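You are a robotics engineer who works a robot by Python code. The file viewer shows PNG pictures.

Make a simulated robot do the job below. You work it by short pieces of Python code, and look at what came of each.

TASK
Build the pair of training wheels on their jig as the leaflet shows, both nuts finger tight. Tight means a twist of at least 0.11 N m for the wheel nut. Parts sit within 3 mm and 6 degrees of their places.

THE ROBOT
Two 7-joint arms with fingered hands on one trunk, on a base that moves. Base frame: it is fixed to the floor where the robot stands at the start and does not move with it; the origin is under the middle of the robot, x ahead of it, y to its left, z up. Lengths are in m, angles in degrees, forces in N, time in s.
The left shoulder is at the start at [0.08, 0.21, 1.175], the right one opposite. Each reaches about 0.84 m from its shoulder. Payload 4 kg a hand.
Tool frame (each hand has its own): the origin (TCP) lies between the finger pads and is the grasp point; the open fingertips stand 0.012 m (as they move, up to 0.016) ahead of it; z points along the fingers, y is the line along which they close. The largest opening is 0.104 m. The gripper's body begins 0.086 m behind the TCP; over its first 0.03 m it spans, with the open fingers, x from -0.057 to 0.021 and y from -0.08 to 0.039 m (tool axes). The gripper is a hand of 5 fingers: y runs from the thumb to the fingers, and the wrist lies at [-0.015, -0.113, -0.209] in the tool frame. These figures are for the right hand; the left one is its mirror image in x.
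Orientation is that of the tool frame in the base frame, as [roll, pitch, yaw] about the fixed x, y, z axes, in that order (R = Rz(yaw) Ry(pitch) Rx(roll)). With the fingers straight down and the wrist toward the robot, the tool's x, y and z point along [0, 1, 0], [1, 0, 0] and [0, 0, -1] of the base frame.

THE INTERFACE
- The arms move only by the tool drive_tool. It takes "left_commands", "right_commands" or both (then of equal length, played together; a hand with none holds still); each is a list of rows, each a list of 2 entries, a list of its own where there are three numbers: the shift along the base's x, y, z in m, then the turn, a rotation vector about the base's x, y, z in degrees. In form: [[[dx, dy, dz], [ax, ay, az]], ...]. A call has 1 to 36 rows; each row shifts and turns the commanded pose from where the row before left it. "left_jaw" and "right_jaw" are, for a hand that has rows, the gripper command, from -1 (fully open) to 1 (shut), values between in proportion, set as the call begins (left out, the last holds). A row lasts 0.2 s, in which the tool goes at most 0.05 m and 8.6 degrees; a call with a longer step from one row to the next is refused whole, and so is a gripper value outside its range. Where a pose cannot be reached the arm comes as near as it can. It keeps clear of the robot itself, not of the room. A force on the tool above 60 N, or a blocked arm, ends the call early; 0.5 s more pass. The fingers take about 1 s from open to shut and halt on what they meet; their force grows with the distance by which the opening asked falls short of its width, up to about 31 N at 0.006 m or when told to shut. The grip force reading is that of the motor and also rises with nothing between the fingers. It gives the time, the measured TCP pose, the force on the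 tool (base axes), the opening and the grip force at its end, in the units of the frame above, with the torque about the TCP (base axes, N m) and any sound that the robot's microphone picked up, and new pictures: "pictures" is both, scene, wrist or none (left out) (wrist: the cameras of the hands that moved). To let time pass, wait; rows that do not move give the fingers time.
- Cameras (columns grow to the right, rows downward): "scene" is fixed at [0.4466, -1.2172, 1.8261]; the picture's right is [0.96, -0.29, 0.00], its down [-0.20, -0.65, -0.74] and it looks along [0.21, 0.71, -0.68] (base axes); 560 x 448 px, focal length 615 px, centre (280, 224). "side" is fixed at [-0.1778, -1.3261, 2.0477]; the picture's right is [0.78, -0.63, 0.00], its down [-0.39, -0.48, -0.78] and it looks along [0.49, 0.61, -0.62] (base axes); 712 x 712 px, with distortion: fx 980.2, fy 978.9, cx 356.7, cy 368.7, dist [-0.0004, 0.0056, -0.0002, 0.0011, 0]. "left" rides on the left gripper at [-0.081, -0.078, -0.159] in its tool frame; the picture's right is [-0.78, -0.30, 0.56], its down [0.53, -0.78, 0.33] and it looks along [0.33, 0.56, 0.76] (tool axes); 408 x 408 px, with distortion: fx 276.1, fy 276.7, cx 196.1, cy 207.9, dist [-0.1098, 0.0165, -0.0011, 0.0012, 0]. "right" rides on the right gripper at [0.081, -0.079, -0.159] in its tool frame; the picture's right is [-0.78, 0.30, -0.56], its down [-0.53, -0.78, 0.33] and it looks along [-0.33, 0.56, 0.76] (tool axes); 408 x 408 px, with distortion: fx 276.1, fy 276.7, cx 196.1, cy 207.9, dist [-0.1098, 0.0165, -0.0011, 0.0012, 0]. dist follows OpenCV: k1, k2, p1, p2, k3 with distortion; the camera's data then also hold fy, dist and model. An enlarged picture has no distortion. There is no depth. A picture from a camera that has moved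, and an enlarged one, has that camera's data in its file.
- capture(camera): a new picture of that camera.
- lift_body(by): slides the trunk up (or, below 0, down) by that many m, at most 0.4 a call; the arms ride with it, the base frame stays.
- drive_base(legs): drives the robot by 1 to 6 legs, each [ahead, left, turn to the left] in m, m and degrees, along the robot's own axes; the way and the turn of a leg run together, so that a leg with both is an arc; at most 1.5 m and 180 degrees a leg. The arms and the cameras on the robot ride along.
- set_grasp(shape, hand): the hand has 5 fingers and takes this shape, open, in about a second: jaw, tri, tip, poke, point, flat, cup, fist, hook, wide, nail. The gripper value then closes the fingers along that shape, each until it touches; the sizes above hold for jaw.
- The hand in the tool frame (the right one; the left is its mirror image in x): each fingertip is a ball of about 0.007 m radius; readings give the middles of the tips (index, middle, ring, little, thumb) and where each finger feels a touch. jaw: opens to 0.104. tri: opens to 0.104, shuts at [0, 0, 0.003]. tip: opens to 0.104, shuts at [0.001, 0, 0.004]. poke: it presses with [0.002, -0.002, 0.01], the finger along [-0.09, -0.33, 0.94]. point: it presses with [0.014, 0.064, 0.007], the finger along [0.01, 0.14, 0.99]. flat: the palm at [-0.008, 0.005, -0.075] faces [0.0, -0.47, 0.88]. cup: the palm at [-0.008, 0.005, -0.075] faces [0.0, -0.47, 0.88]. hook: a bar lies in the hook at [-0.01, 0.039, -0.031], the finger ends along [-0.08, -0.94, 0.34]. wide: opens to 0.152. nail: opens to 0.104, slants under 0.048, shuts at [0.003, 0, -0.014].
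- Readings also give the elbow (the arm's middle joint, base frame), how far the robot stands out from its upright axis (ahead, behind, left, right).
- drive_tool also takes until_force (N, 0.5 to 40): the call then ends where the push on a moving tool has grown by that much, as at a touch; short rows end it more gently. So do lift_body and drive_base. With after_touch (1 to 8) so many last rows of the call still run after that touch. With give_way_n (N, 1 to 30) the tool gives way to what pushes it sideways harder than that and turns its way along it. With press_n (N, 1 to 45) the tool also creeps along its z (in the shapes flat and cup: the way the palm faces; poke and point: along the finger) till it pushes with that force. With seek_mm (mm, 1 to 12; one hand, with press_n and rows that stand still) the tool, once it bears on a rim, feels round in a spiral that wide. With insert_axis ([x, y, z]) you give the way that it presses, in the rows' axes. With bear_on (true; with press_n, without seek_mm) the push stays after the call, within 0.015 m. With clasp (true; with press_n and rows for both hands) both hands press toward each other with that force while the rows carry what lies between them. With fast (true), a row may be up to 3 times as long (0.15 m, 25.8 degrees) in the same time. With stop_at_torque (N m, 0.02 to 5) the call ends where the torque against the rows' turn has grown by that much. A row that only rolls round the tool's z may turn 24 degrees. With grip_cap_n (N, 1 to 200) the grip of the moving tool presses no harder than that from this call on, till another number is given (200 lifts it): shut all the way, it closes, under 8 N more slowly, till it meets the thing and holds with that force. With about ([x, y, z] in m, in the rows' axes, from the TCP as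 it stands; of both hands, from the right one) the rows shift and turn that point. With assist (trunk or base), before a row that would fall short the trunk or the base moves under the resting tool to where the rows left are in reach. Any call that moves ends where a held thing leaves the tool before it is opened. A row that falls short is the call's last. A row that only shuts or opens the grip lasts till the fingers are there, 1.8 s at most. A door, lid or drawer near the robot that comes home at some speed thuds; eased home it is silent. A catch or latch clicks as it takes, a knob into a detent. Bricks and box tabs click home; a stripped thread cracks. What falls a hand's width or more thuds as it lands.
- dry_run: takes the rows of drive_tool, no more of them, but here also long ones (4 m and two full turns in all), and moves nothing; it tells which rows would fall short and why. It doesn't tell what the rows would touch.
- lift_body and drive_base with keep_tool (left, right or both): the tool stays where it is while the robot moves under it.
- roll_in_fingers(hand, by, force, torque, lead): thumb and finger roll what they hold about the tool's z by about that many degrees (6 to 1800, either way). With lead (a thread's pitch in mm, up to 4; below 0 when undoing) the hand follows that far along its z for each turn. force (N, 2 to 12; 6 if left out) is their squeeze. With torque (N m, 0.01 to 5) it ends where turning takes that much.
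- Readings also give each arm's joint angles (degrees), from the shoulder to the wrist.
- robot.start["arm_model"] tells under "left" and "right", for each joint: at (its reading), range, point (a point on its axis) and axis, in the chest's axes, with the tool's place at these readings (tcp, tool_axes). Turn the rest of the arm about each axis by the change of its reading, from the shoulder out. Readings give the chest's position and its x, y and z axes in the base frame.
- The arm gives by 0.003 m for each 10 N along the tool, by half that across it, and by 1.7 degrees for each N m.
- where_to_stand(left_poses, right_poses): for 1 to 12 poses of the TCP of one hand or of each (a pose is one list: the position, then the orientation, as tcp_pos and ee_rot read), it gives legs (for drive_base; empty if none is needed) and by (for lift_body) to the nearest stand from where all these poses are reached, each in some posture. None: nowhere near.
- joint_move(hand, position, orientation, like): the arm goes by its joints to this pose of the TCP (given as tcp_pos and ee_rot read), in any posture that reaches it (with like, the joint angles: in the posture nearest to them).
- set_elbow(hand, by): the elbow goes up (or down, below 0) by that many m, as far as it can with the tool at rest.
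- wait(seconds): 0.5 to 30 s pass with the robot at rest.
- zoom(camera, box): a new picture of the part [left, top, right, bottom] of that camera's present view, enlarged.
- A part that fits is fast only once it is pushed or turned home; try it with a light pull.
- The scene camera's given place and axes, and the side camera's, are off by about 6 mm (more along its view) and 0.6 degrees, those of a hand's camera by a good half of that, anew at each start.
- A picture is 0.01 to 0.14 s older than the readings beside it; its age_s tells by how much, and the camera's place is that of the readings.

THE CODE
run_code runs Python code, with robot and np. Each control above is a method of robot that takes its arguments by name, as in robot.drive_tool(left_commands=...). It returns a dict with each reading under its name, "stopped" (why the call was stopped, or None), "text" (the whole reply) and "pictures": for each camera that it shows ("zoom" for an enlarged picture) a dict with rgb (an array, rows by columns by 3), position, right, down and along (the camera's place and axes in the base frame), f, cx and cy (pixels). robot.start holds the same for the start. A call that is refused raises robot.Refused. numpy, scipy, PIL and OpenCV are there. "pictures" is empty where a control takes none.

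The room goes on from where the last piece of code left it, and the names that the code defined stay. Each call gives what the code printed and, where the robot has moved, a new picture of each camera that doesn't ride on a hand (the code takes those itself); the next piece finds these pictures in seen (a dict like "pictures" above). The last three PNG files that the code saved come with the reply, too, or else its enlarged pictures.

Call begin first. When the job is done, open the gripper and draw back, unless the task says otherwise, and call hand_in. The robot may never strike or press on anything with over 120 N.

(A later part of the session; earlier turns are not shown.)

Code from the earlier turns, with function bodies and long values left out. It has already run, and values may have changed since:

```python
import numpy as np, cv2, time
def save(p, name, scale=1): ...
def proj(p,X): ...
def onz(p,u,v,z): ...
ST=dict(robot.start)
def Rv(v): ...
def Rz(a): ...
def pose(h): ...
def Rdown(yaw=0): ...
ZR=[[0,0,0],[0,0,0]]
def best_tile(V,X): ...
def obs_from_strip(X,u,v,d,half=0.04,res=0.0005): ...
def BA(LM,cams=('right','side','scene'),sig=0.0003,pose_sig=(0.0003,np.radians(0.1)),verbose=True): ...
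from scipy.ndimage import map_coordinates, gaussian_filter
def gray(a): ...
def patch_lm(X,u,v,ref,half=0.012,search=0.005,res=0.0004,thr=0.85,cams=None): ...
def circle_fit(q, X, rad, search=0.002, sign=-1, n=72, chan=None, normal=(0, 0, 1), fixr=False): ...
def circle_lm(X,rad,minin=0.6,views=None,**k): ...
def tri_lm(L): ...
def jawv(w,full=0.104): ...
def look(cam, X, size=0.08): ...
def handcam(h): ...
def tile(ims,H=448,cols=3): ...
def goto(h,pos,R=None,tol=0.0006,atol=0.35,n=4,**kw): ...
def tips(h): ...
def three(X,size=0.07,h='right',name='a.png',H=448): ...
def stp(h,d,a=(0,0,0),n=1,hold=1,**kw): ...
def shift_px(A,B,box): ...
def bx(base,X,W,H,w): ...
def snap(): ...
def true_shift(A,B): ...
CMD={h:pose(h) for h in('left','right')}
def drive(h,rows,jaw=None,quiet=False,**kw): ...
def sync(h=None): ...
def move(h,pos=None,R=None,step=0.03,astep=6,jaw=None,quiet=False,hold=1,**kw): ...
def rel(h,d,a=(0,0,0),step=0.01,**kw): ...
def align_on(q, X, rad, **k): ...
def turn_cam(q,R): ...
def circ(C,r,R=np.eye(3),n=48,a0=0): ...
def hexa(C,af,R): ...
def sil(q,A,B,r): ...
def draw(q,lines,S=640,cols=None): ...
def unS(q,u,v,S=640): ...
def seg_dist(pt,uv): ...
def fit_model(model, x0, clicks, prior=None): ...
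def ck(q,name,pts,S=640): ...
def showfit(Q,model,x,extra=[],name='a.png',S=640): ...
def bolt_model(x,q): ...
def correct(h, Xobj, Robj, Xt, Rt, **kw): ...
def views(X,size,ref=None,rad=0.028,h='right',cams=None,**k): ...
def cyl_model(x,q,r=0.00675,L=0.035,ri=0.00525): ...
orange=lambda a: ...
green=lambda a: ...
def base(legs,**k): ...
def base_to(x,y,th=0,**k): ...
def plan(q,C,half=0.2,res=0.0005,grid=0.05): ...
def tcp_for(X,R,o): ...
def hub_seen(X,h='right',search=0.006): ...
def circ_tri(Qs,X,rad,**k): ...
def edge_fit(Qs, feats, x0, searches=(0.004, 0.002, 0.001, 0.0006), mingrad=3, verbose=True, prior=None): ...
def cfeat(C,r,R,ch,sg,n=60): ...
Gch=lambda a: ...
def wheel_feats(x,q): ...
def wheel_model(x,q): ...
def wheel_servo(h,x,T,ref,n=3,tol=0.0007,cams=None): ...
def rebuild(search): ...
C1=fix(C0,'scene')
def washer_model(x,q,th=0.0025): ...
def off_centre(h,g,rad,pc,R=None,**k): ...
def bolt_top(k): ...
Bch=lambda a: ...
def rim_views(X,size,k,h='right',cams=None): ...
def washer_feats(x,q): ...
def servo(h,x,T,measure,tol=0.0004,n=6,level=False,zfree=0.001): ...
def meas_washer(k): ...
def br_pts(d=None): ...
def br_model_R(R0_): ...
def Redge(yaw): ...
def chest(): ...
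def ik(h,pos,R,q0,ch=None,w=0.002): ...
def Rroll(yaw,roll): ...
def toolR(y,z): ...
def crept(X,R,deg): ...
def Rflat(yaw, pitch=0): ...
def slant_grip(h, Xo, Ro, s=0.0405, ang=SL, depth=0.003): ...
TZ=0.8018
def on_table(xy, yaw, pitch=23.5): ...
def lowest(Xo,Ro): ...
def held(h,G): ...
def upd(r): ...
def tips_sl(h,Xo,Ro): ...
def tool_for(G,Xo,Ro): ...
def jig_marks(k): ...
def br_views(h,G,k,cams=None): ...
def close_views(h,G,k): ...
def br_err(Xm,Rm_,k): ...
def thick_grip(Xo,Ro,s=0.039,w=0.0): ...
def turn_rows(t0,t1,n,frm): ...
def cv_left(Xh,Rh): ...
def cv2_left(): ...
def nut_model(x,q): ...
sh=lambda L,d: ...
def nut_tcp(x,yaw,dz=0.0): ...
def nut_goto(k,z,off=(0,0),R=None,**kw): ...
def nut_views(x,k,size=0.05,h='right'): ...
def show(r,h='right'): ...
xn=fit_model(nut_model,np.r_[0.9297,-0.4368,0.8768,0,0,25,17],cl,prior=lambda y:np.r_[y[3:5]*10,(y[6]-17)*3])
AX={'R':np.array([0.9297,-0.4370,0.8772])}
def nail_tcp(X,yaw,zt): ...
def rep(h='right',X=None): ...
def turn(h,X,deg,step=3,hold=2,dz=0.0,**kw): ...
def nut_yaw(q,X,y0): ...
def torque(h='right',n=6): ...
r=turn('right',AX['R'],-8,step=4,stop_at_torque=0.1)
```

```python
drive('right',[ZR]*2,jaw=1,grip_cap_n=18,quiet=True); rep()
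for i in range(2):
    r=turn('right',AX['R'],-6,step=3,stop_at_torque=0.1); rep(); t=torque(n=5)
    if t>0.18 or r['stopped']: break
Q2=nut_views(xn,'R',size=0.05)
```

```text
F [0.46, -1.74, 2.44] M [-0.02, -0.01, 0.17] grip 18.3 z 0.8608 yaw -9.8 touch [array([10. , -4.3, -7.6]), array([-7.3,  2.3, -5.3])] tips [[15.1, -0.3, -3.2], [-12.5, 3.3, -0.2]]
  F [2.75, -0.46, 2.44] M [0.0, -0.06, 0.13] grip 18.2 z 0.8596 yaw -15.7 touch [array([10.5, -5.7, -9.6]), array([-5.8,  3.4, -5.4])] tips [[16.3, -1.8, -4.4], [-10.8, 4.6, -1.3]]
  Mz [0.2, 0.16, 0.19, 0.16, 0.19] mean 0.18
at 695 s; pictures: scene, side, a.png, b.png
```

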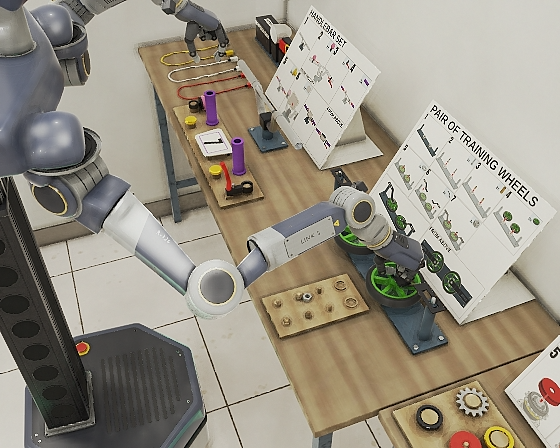

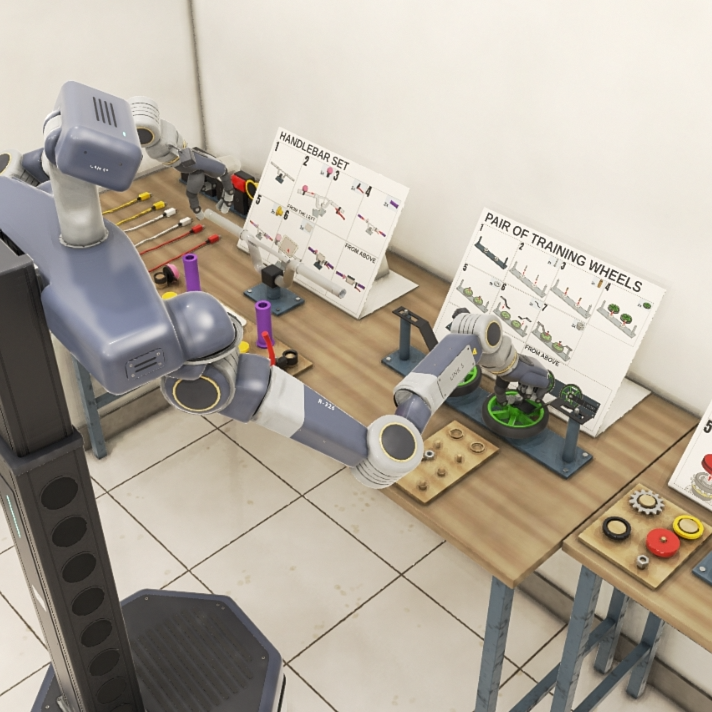

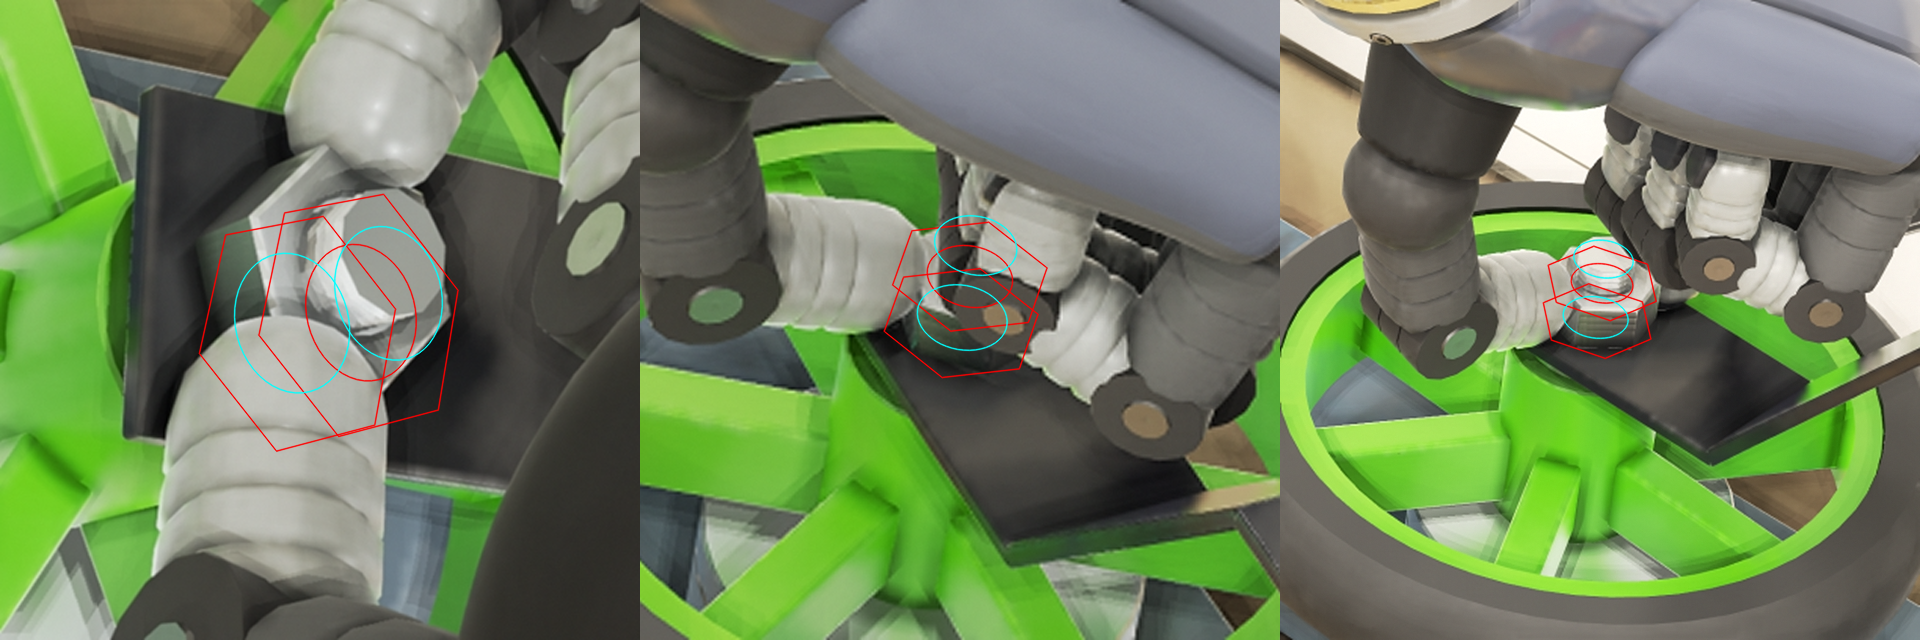

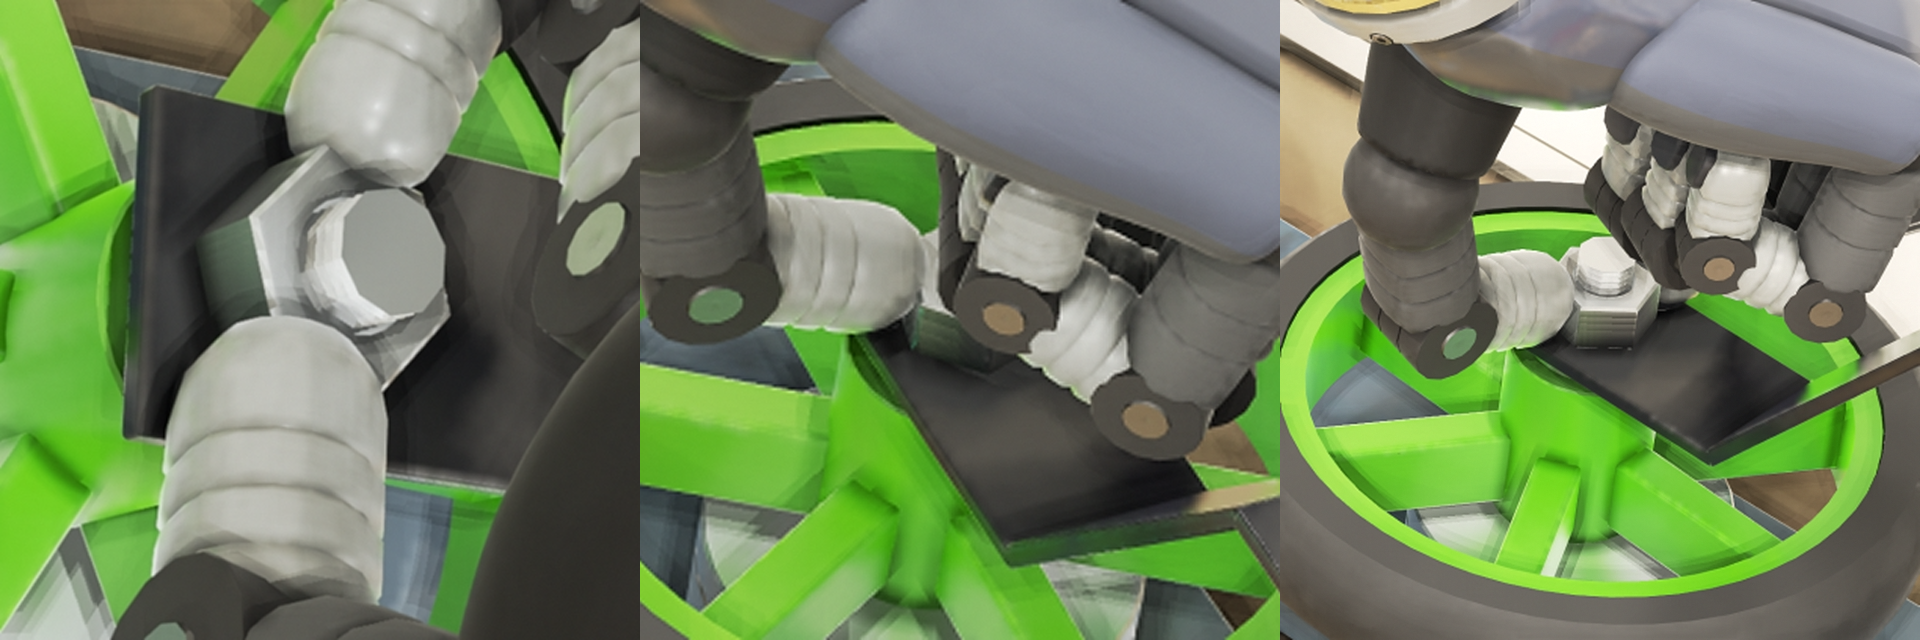

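```python
drive('right',[[[0,0,0.0006],[0,0,0]]]*2+[ZR]*2,quiet=True); rep(); torque(n=6)
drive('right',[ZR]*3,jaw=jawv(0.028),quiet=True); rep()
sync(); p,R=pose('right')
move('right',p+[0,0,0.012],R,step=0.004,quiet=True)
move('right',p+[-0.005,0.01,0.06],Rdown(0),step=0.012,astep=4); torque(n=6)
Q2=nut_views(xn,'R',size=0.05)
```

```text
F [1.99, 0.16, 0.41] M [0.06, -0.03, 0.13] grip 18.3 z 0.8597 yaw -15.8 touch [array([10.3, -4.8, -8.4]), array([-5.4,  3. , -5.6])] tips [[16.2, -2.1, -4.4], [-10.2, 5.2, -2.4]]
  Mz [0.1, 0.1, 0.07, 0.1, 0.04, 0.08] mean 0.082
  F [-0.06, -0.31, 0.06] M [-0.03, -0.04, 0.01] grip 0.1 z 0.8604 yaw -15.9 touch [] tips [[24.4, -5.6, -3.1], [-17.3, 6.6, -2.0]]
[right] t=702.0 pos=[ 0.9254 -0.4283  0.9206] rot=[180.0, 0.4, 89.7] F=[-0.3, 0.6, 0.3] M=[0.03, 0.03, -0.05] open=0.0283 grip=0.0 stopped=None
  Mz [0.0, 0.01, 0.02, 0.01, 0.01, 0.0] mean 0.008
at 704 s; pictures: scene, side, a.png, b.png
```

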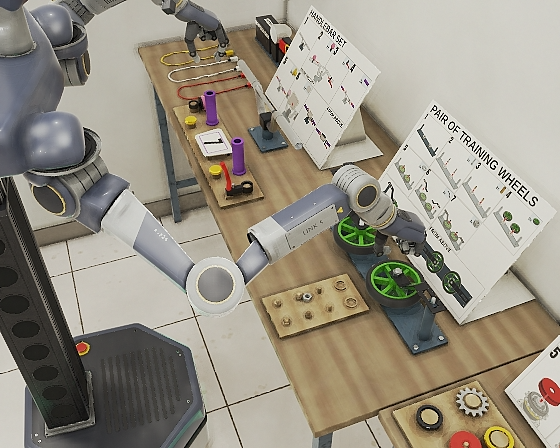

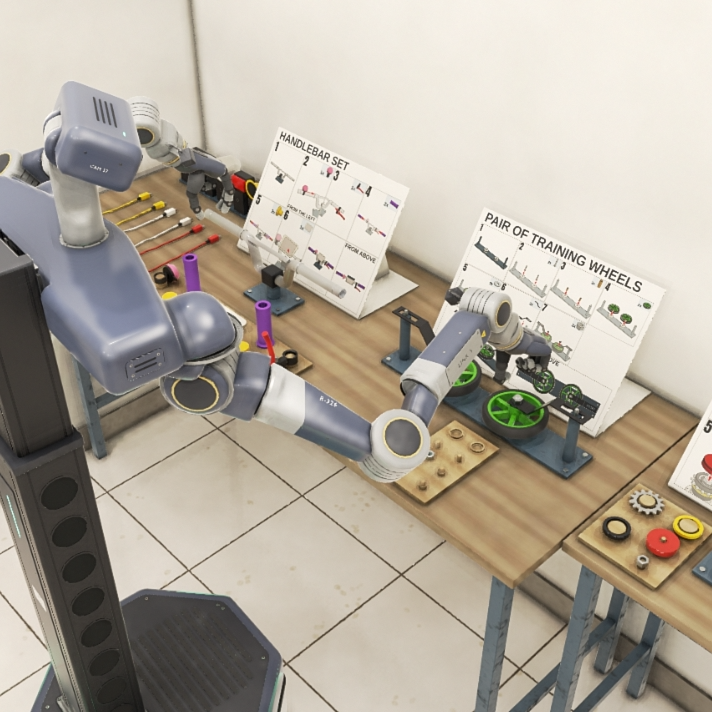

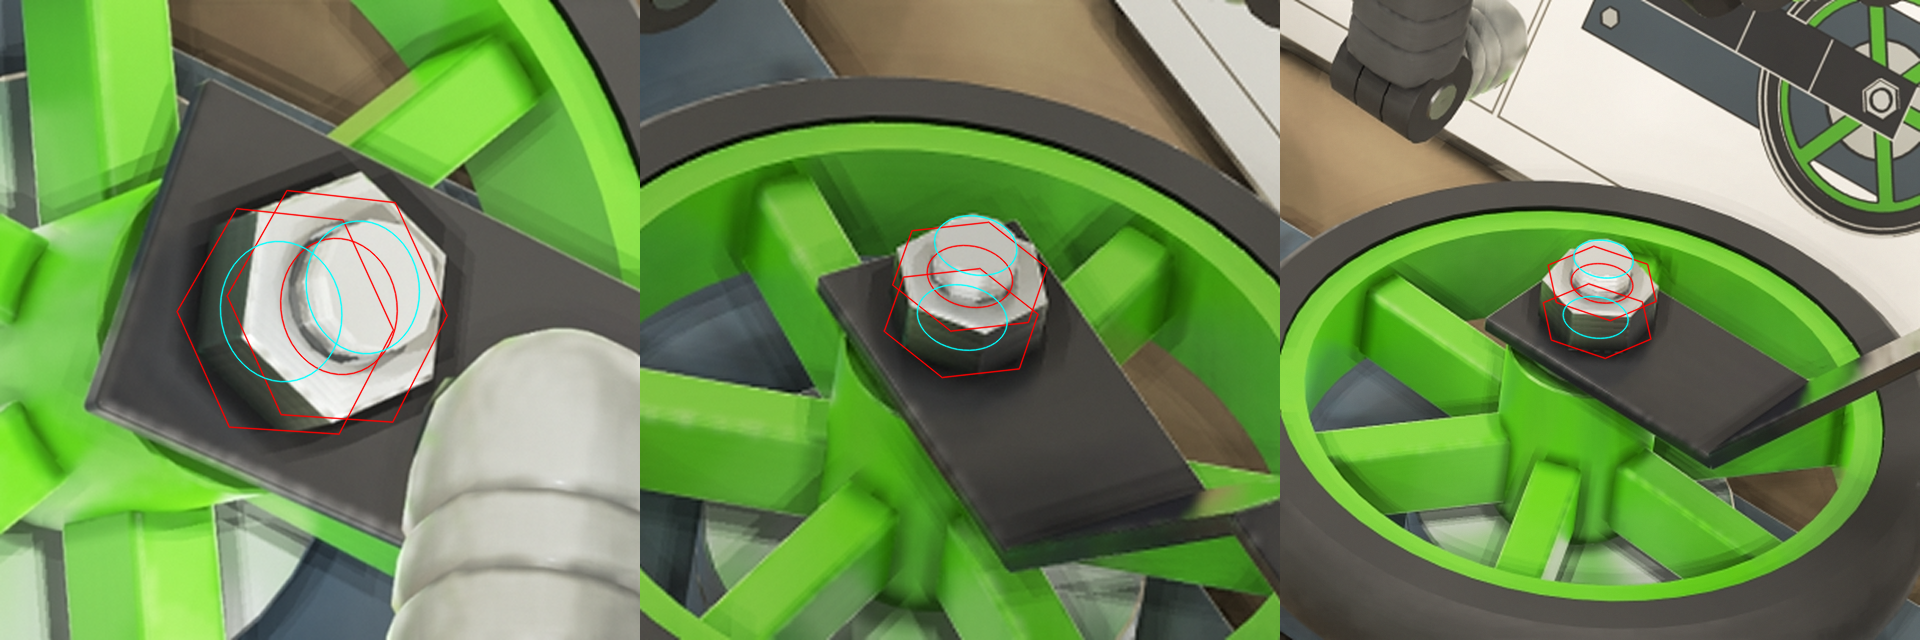

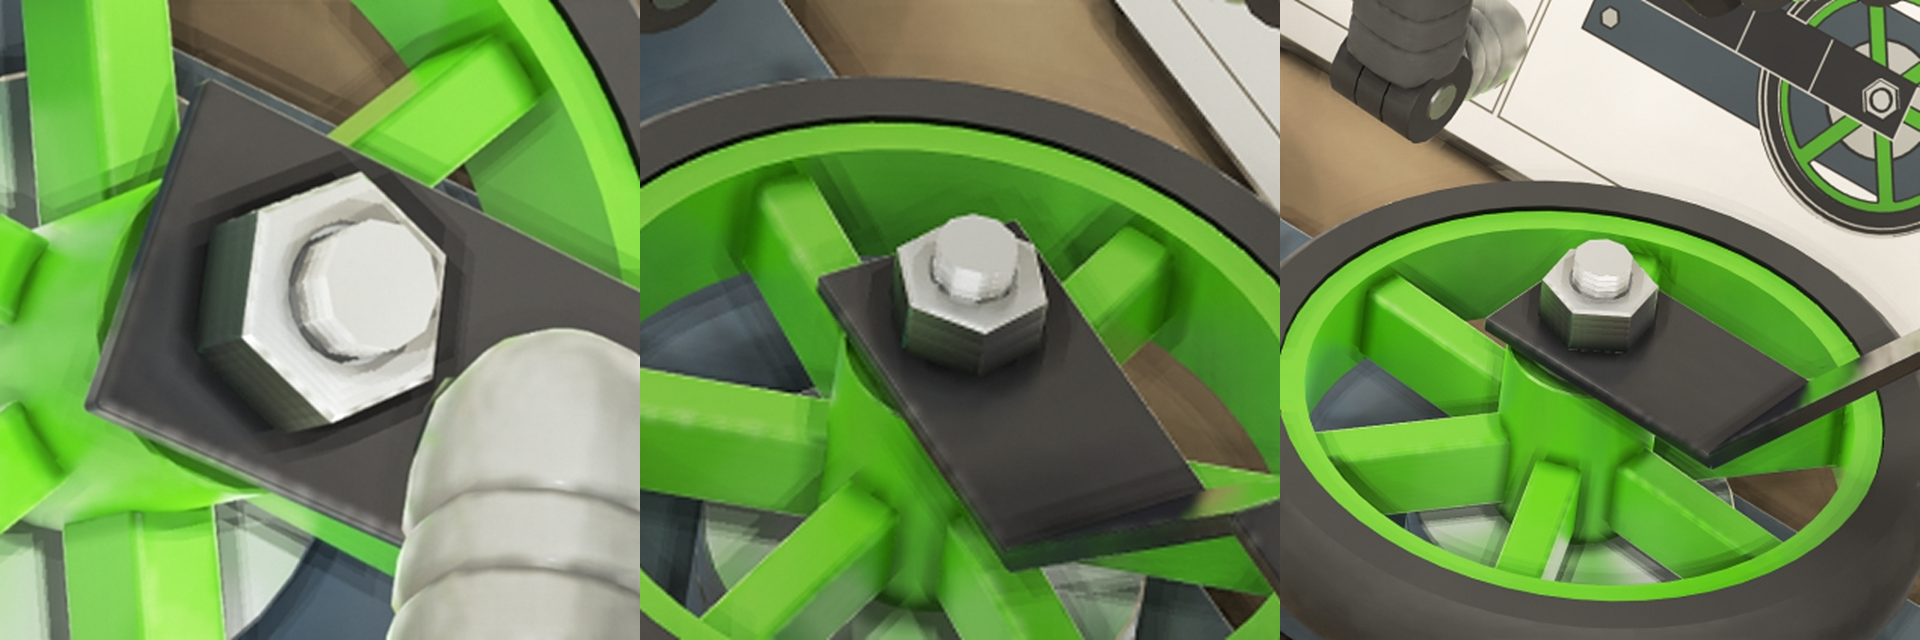

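```python
cl=ck(Q2[0],'top*',[(363,171),(445,255),(433,380),(333,422),(242,337),(255,211)])
xn2=fit_model(nut_model,np.r_[xn[:5],-5,17],cl,prior=lambda y:np.r_[y[3:5]*10,(y[6]-17)*3,(y[2]-0.8770)*3000]); print(xn2)
cl=ck(Q2[1],'top*',sh([(897,248),(904,304),(984,334),(1047,303)],640))+ck(Q2[2],'top*',sh([(1540,283),(1570,315),(1630,316),(1657,285)],1280))
print(fit_model(nut_model,xn2,cl,prior=lambda y:np.r_[y[3:5]*10,(y[6]-17)*3]))
print(nut_yaw(Q2[:1],xn2[:3],xn2[5]))
```

```text
rms mm 0.107 max 0.33
[  0.9303  -0.4379   0.877   -0.0002   0.     -14.6808  17.0115]
rms mm 0.23 max 0.54
[  0.9302  -0.436    0.8756  -0.0006  -0.0004 -14.3806  17.0177]
[  0.9302  -0.4379   0.877  -14.6233]
at 704 s; pictures: none, as the robot has not moved
```

```python
print(onz(C1,461,324,TZ) if True else '',onz(C1,365,201,TZ))
AX['R']=np.array([0.9300,-0.4370,0.877])
def nail_tcp2(X,yaw,zt,tilt=3):
    R=Rz(yaw)@Rv([0,-tilt,0])@Rdown(0); return np.array([X[0],X[1],zt])-R@np.array([0.0025,-0.0005,-0.0145]),R
pk,Rk=nail_tcp2(AX['R'],-12.0,0.8765); print(pk,Rk.round(2))
move('right',pk+[0,0,0.02],Rk,step=0.012,jaw=jawv(0.023),quiet=True)
move('right',pk,Rk,step=0.004,hold=2,quiet=True); rep()
drive('right',[ZR]*2,jaw=1,grip_cap_n=6,quiet=True); rep()
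drive('right',[ZR]*2,jaw=1,grip_cap_n=12,quiet=True); rep()
drive('right',[ZR]*2,jaw=1,grip_cap_n=18,quiet=True); rep()
Q2=nut_views(xn2,'R',size=0.05)
```

```text
[ 1.0314 -0.5489  0.8018] [ 0.99   -0.1298  0.8018]
[ 0.9307 -0.4397  0.862 ] [[ 0.21  0.98  0.05]
 [ 0.98 -0.21 -0.01]
 [ 0.    0.05 -1.  ]]
  F [-0.32, -0.31, -0.01] M [0.01, 0.01, 0.0] grip 0.0 z 0.8628 yaw -12.3 touch [] tips [[17.7, -5.2, 0.1], [-18.9, 2.7, -0.7]]
  F [0.16, -0.12, 0.28] M [0.02, 0.03, -0.02] grip 6.4 z 0.8632 yaw -12.1 touch [array([ 7.4, -2.3, -2.3]), array([-9.8,  0.1, -3.6])] tips [[12.7, -2.2, 0.9], [-15.0, 2.4, -0.2]]
  F [0.36, -0.58, 1.14] M [-0.01, 0.03, -0.07] grip 12.2 z 0.8628 yaw -12.3 touch [array([ 7.9, -4.6, -3.4]), array([-9.4, -0.8, -4.7])] tips [[12.8, -3.2, -0.9], [-14.4, 2.5, 0.0]]
  F [0.61, -1.59, 1.71] M [0.02, 0.0, -0.12] grip 18.3 z 0.8628 yaw -12.4 touch [array([ 6.5,  0.4, -4.5]), array([-11.1,  -0.5,  -4.3])] tips [[11.9, 0.5, -0.6], [-15.7, 1.9, 0.0]]
at 710 s; pictures: scene, side, a.png, b.png
```

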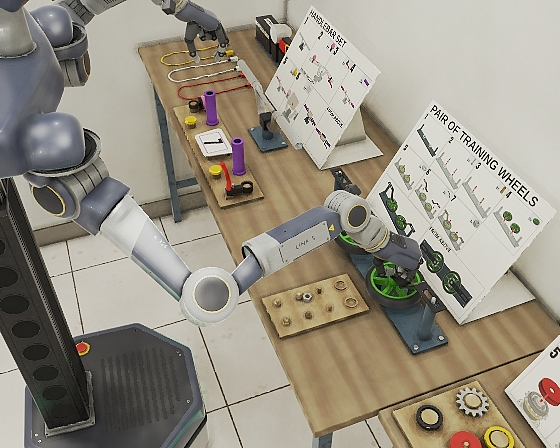

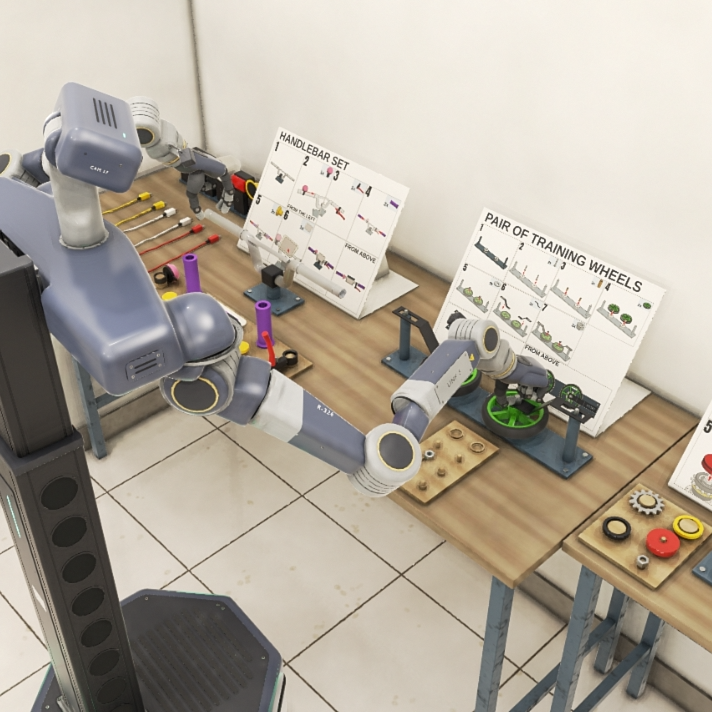

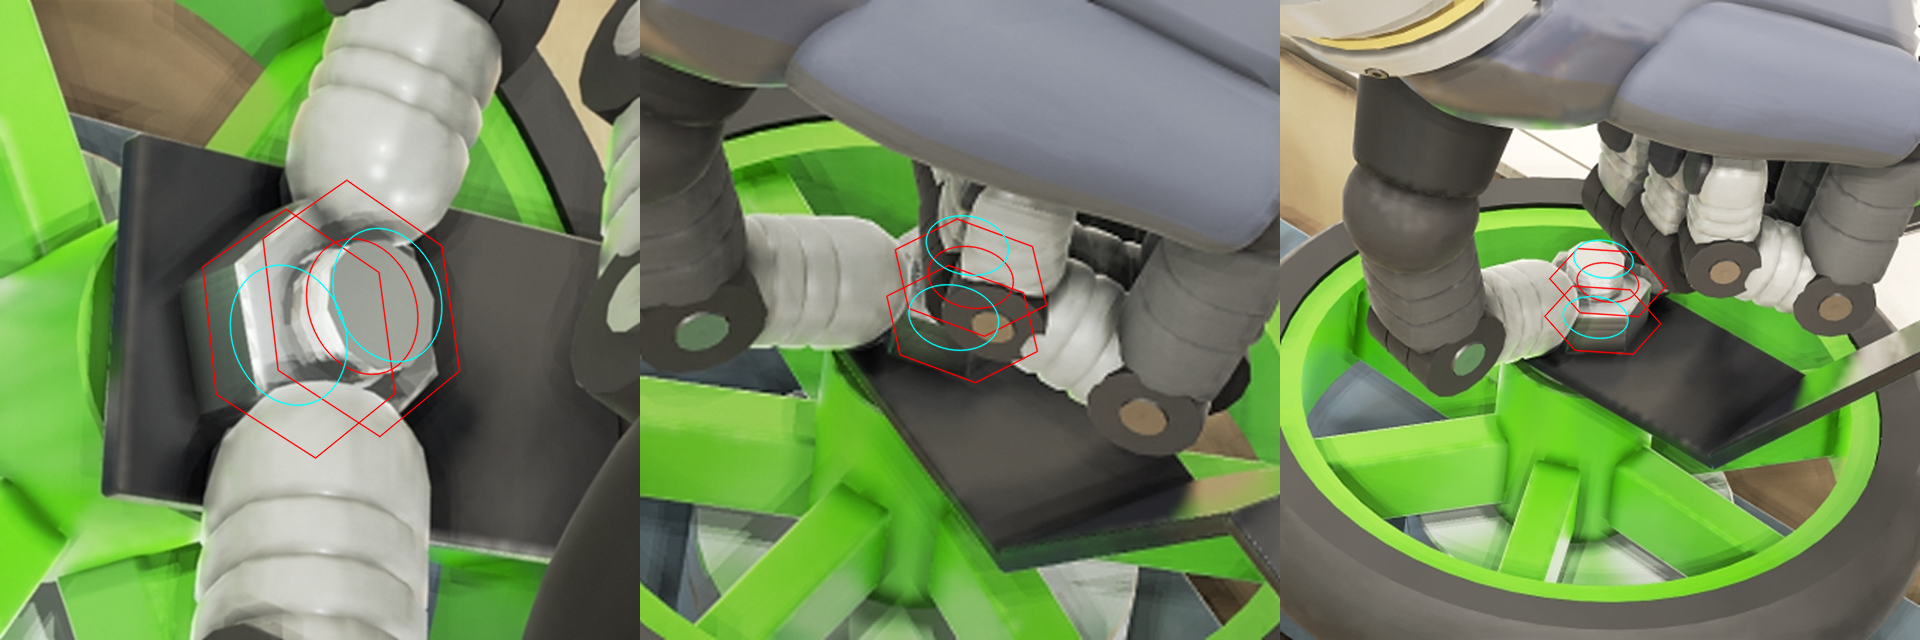

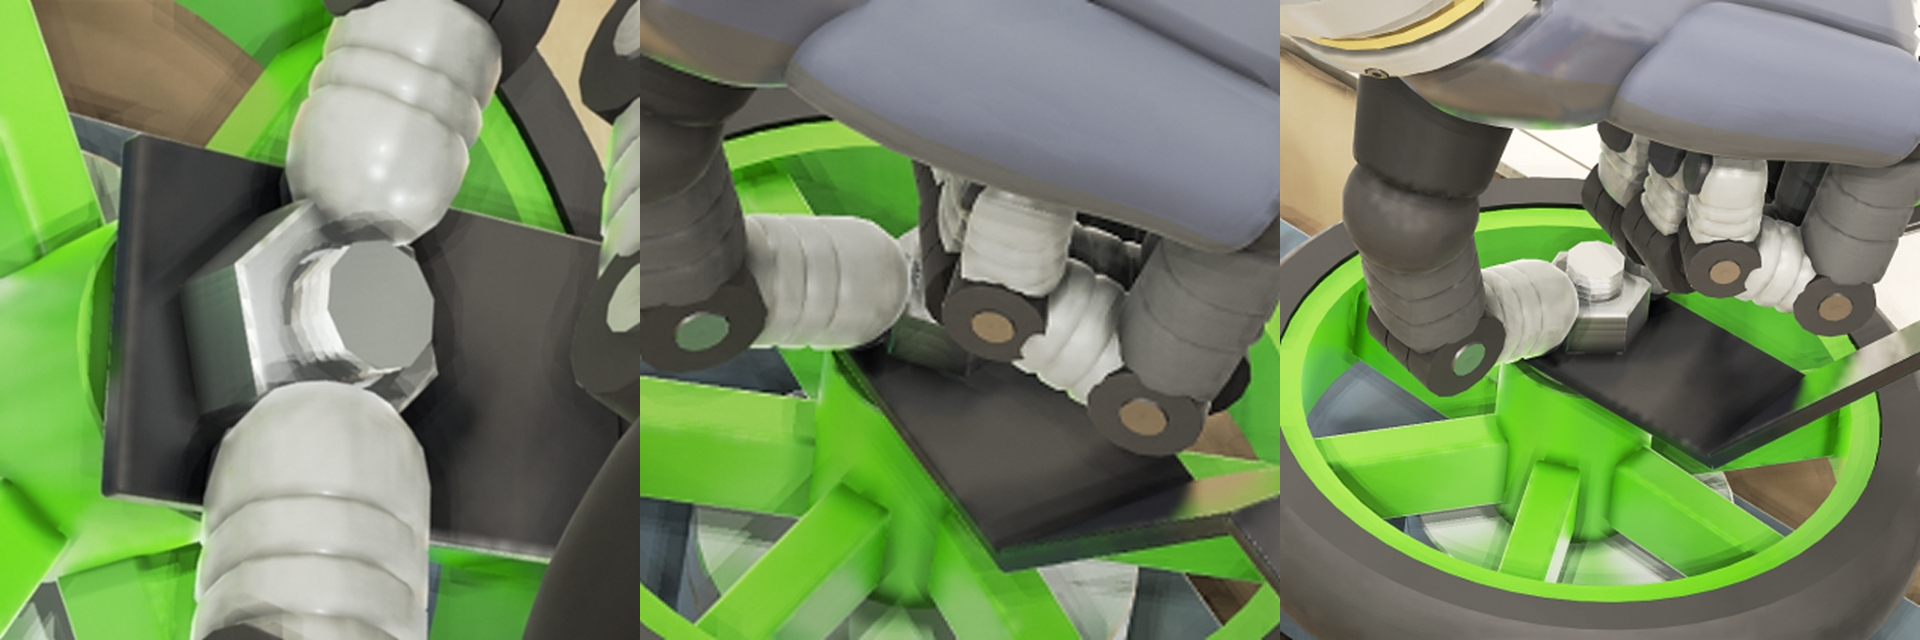

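```python
def nyaw(k,y0,h='right',keep=None):
    q=look(h,AX[k],0.04); best=None
    if keep is not None: keep.append(q)
    # search over yaw and a small shift, on the two or three edges of the top face that the fingers leave free
    from scipy.ndimage import gaussian_filter as gf
    g=gf(q['rgb'].astype(np.float32).mean(2),1.2); gy,gx=np.gradient(g); res=[]
    for y in np.arange(y0-20,y0+10,1.0):
        Hx=hexa(AX[k],0.0168,Rz(y)); uv=proj(q,Hx); Pn=[];Nn=[]
        for i in range(6):
            t=np.linspace(0.08,0.92,14)[:,None]; d=uv[i+1]-uv[i]; n=np.array([d[1],-d[0]])/np.linalg.norm(d)
            if n@((uv[i]+uv[i+1])/2-uv[:6].mean(0))<0: n=-n
            Pn.append(uv[i]+d*t); Nn.append(np.tile(n,(14,1)))
        Pn=np.vstack(Pn);Nn=np.vstack(Nn); s=np.arange(-24,25,1.5); DX,DY=np.meshgrid(s,s)
        X=Pn[:,0][:,None]+DX.ravel()-0.5; Y=Pn[:,1][:,None]+DY.ravel()-0.5
        v=-(map_coordinates(gx,[Y,X],order=1)*Nn[:,:1]+map_coordinates(gy,[Y,X],order=1)*Nn[:,1:]); sc=np.sqrt(np.clip(v,0,None)).sum(0); j=sc.argmax()
        res.append((sc[j],y,DX.ravel()[j],DY.ravel()[j]))
    return max(res)[1]
K=[]; y=nyaw('R',-12,keep=K); print('nut',y)
drive('right',[[[0.0009,0.0003,-0.0002],[0,0,0]],ZR],quiet=True)
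for i in range(4):
    r=turn('right',AX['R'],-7,step=3.5,hold=1); rep(); t=torque(n=3); y=nyaw('R',y,keep=K); print('  nut',y)
    if t>0.17 or r['stopped']: break
save(np.hstack([draw(q,[],384) for q in K]),'c.png')
Q2=nut_views(xn2,'R',size=0.07)
```

```text
nut -10.0
  F [0.61, -1.59, 1.71] M [0.05, -0.01, 0.06] grip 18.1 z 0.8628 yaw -19.1 touch [array([ 9. , -2.3, -5.3]), array([-7.2,  4.7, -4.7])] tips [[14.5, -0.2, -0.6], [-12.7, 2.7, -0.4]]
  Mz [0.05, 0.03, 0.07] mean 0.05
  nut -15.0
  F [0.12, -3.32, 1.93] M [0.05, 0.03, 0.18] grip 18.2 z 0.863 yaw -25.6 touch [array([ 9. , -4.3, -4.7]), array([-5.6,  7. , -5.3])] tips [[14.4, -2.9, 0.1], [-11.7, 4.4, -0.2]]
  Mz [0.18, 0.17, 0.18] mean 0.177
  nut -21.0
at 714 s; pictures: scene, side, c.png, a.png, b.png
```

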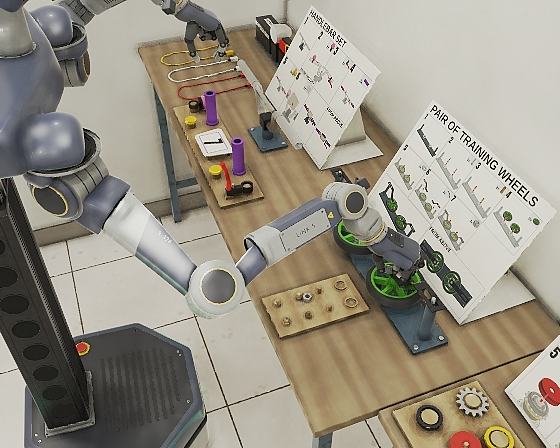

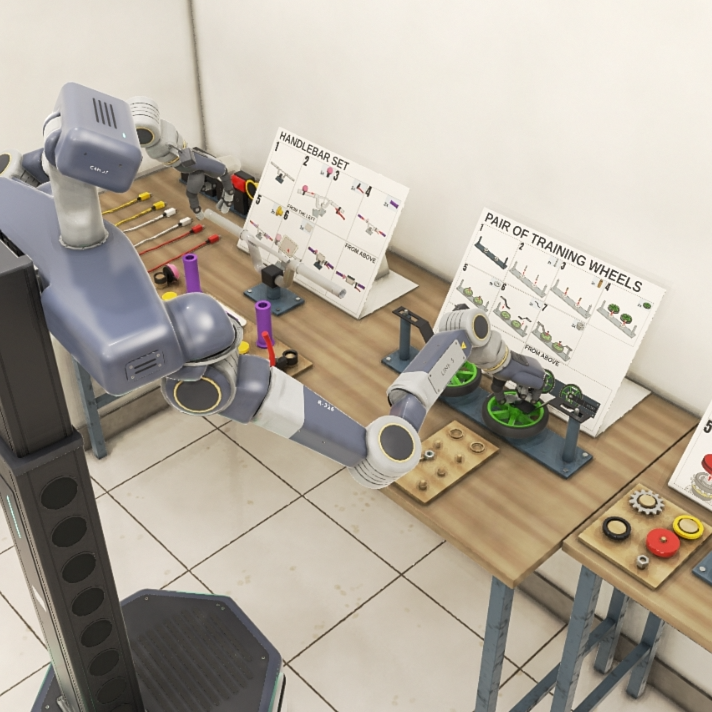

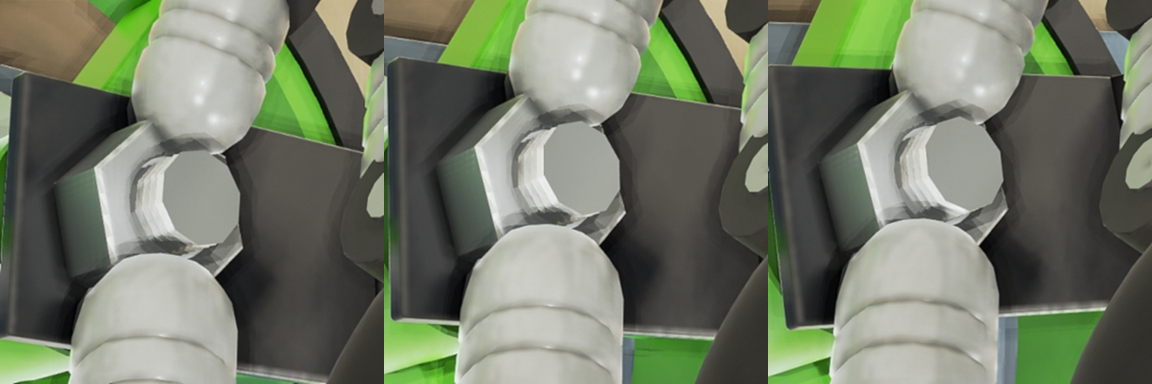

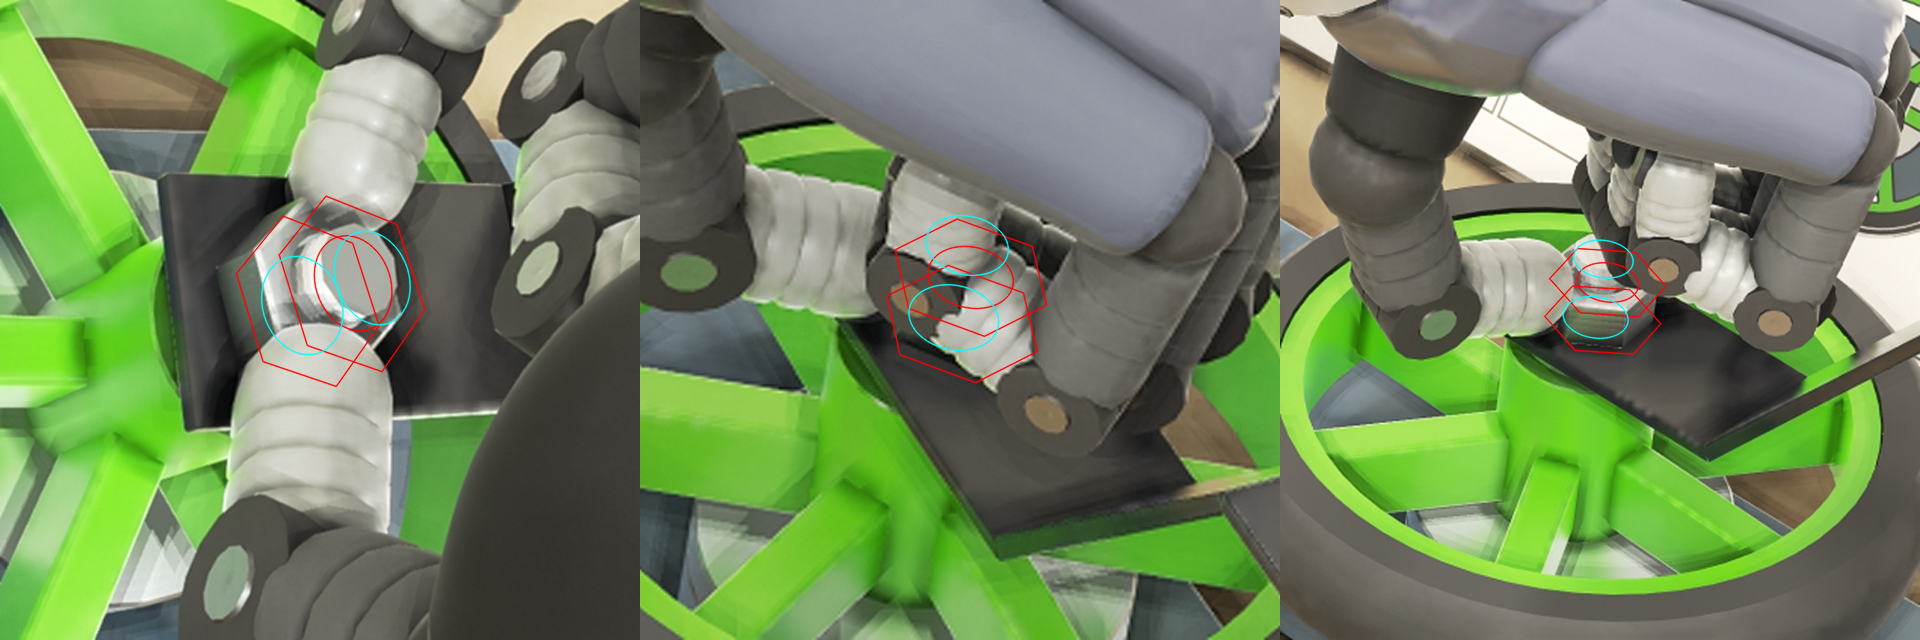

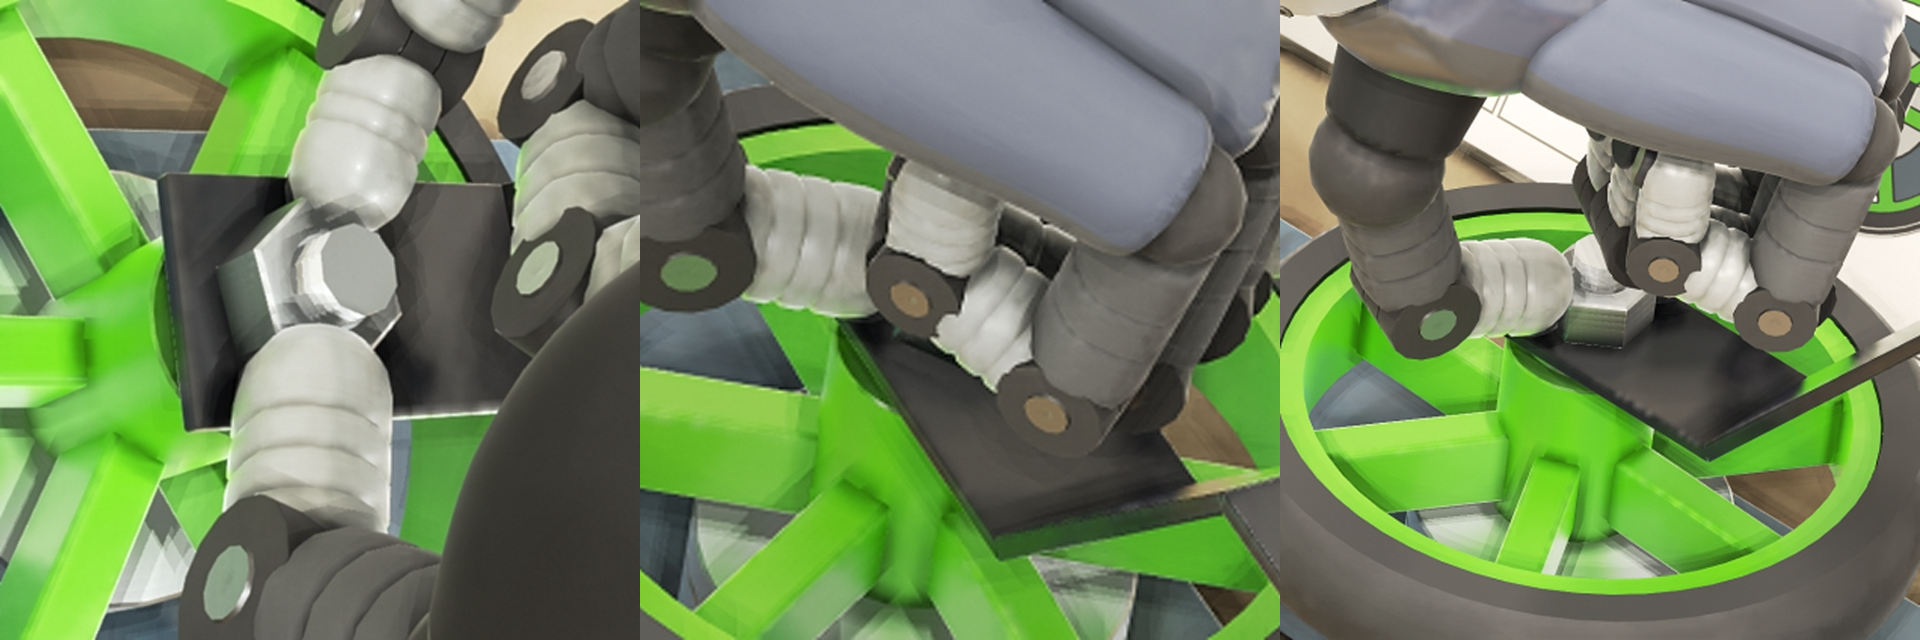

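```python
torque(n=6); rep(); print(nyaw('R',-21))
drive('right',[ZR]*3,jaw=jawv(0.028),quiet=True); rep(); print(nyaw('R',-21))
sync(); p,R=pose('right')
move('right',p+[0,0,0.012],R,step=0.004,quiet=True)
move('right',p+[-0.005,0.01,0.06],Rdown(0),step=0.012,astep=4)
print(nyaw('R',-18))
Q2=nut_views(xn2,'R',size=0.05)
```

```text
Mz [0.15, 0.17, 0.18, 0.15, 0.19, 0.14] mean 0.163
  F [-0.21, -2.33, 3.28] M [0.05, 0.0, 0.14] grip 18.2 z 0.8629 yaw -25.6 touch [array([10.2, -3.4, -4.3]), array([-5.6,  6.5, -5.2])] tips [[14.3, -3.1, -0.0], [-10.9, 5.6, 0.4]]
-21.0
  F [0.05, -0.57, 0.16] M [-0.03, 0.0, 0.02] grip 0.1 z 0.8633 yaw -25.4 touch [] tips [[21.1, -10.3, -0.1], [-17.0, 9.2, 1.1]]
-18.0
[right] t=721.1 pos=[ 0.9261 -0.4302  0.9231] rot=[179.7, -0.1, 89.3] F=[0.4, 0.3, 0.0] M=[0.01, 0.03, -0.01] open=0.0277 grip=0.0 stopped=None
-19.0
at 721 s; pictures: scene, side, a.png, b.png
```

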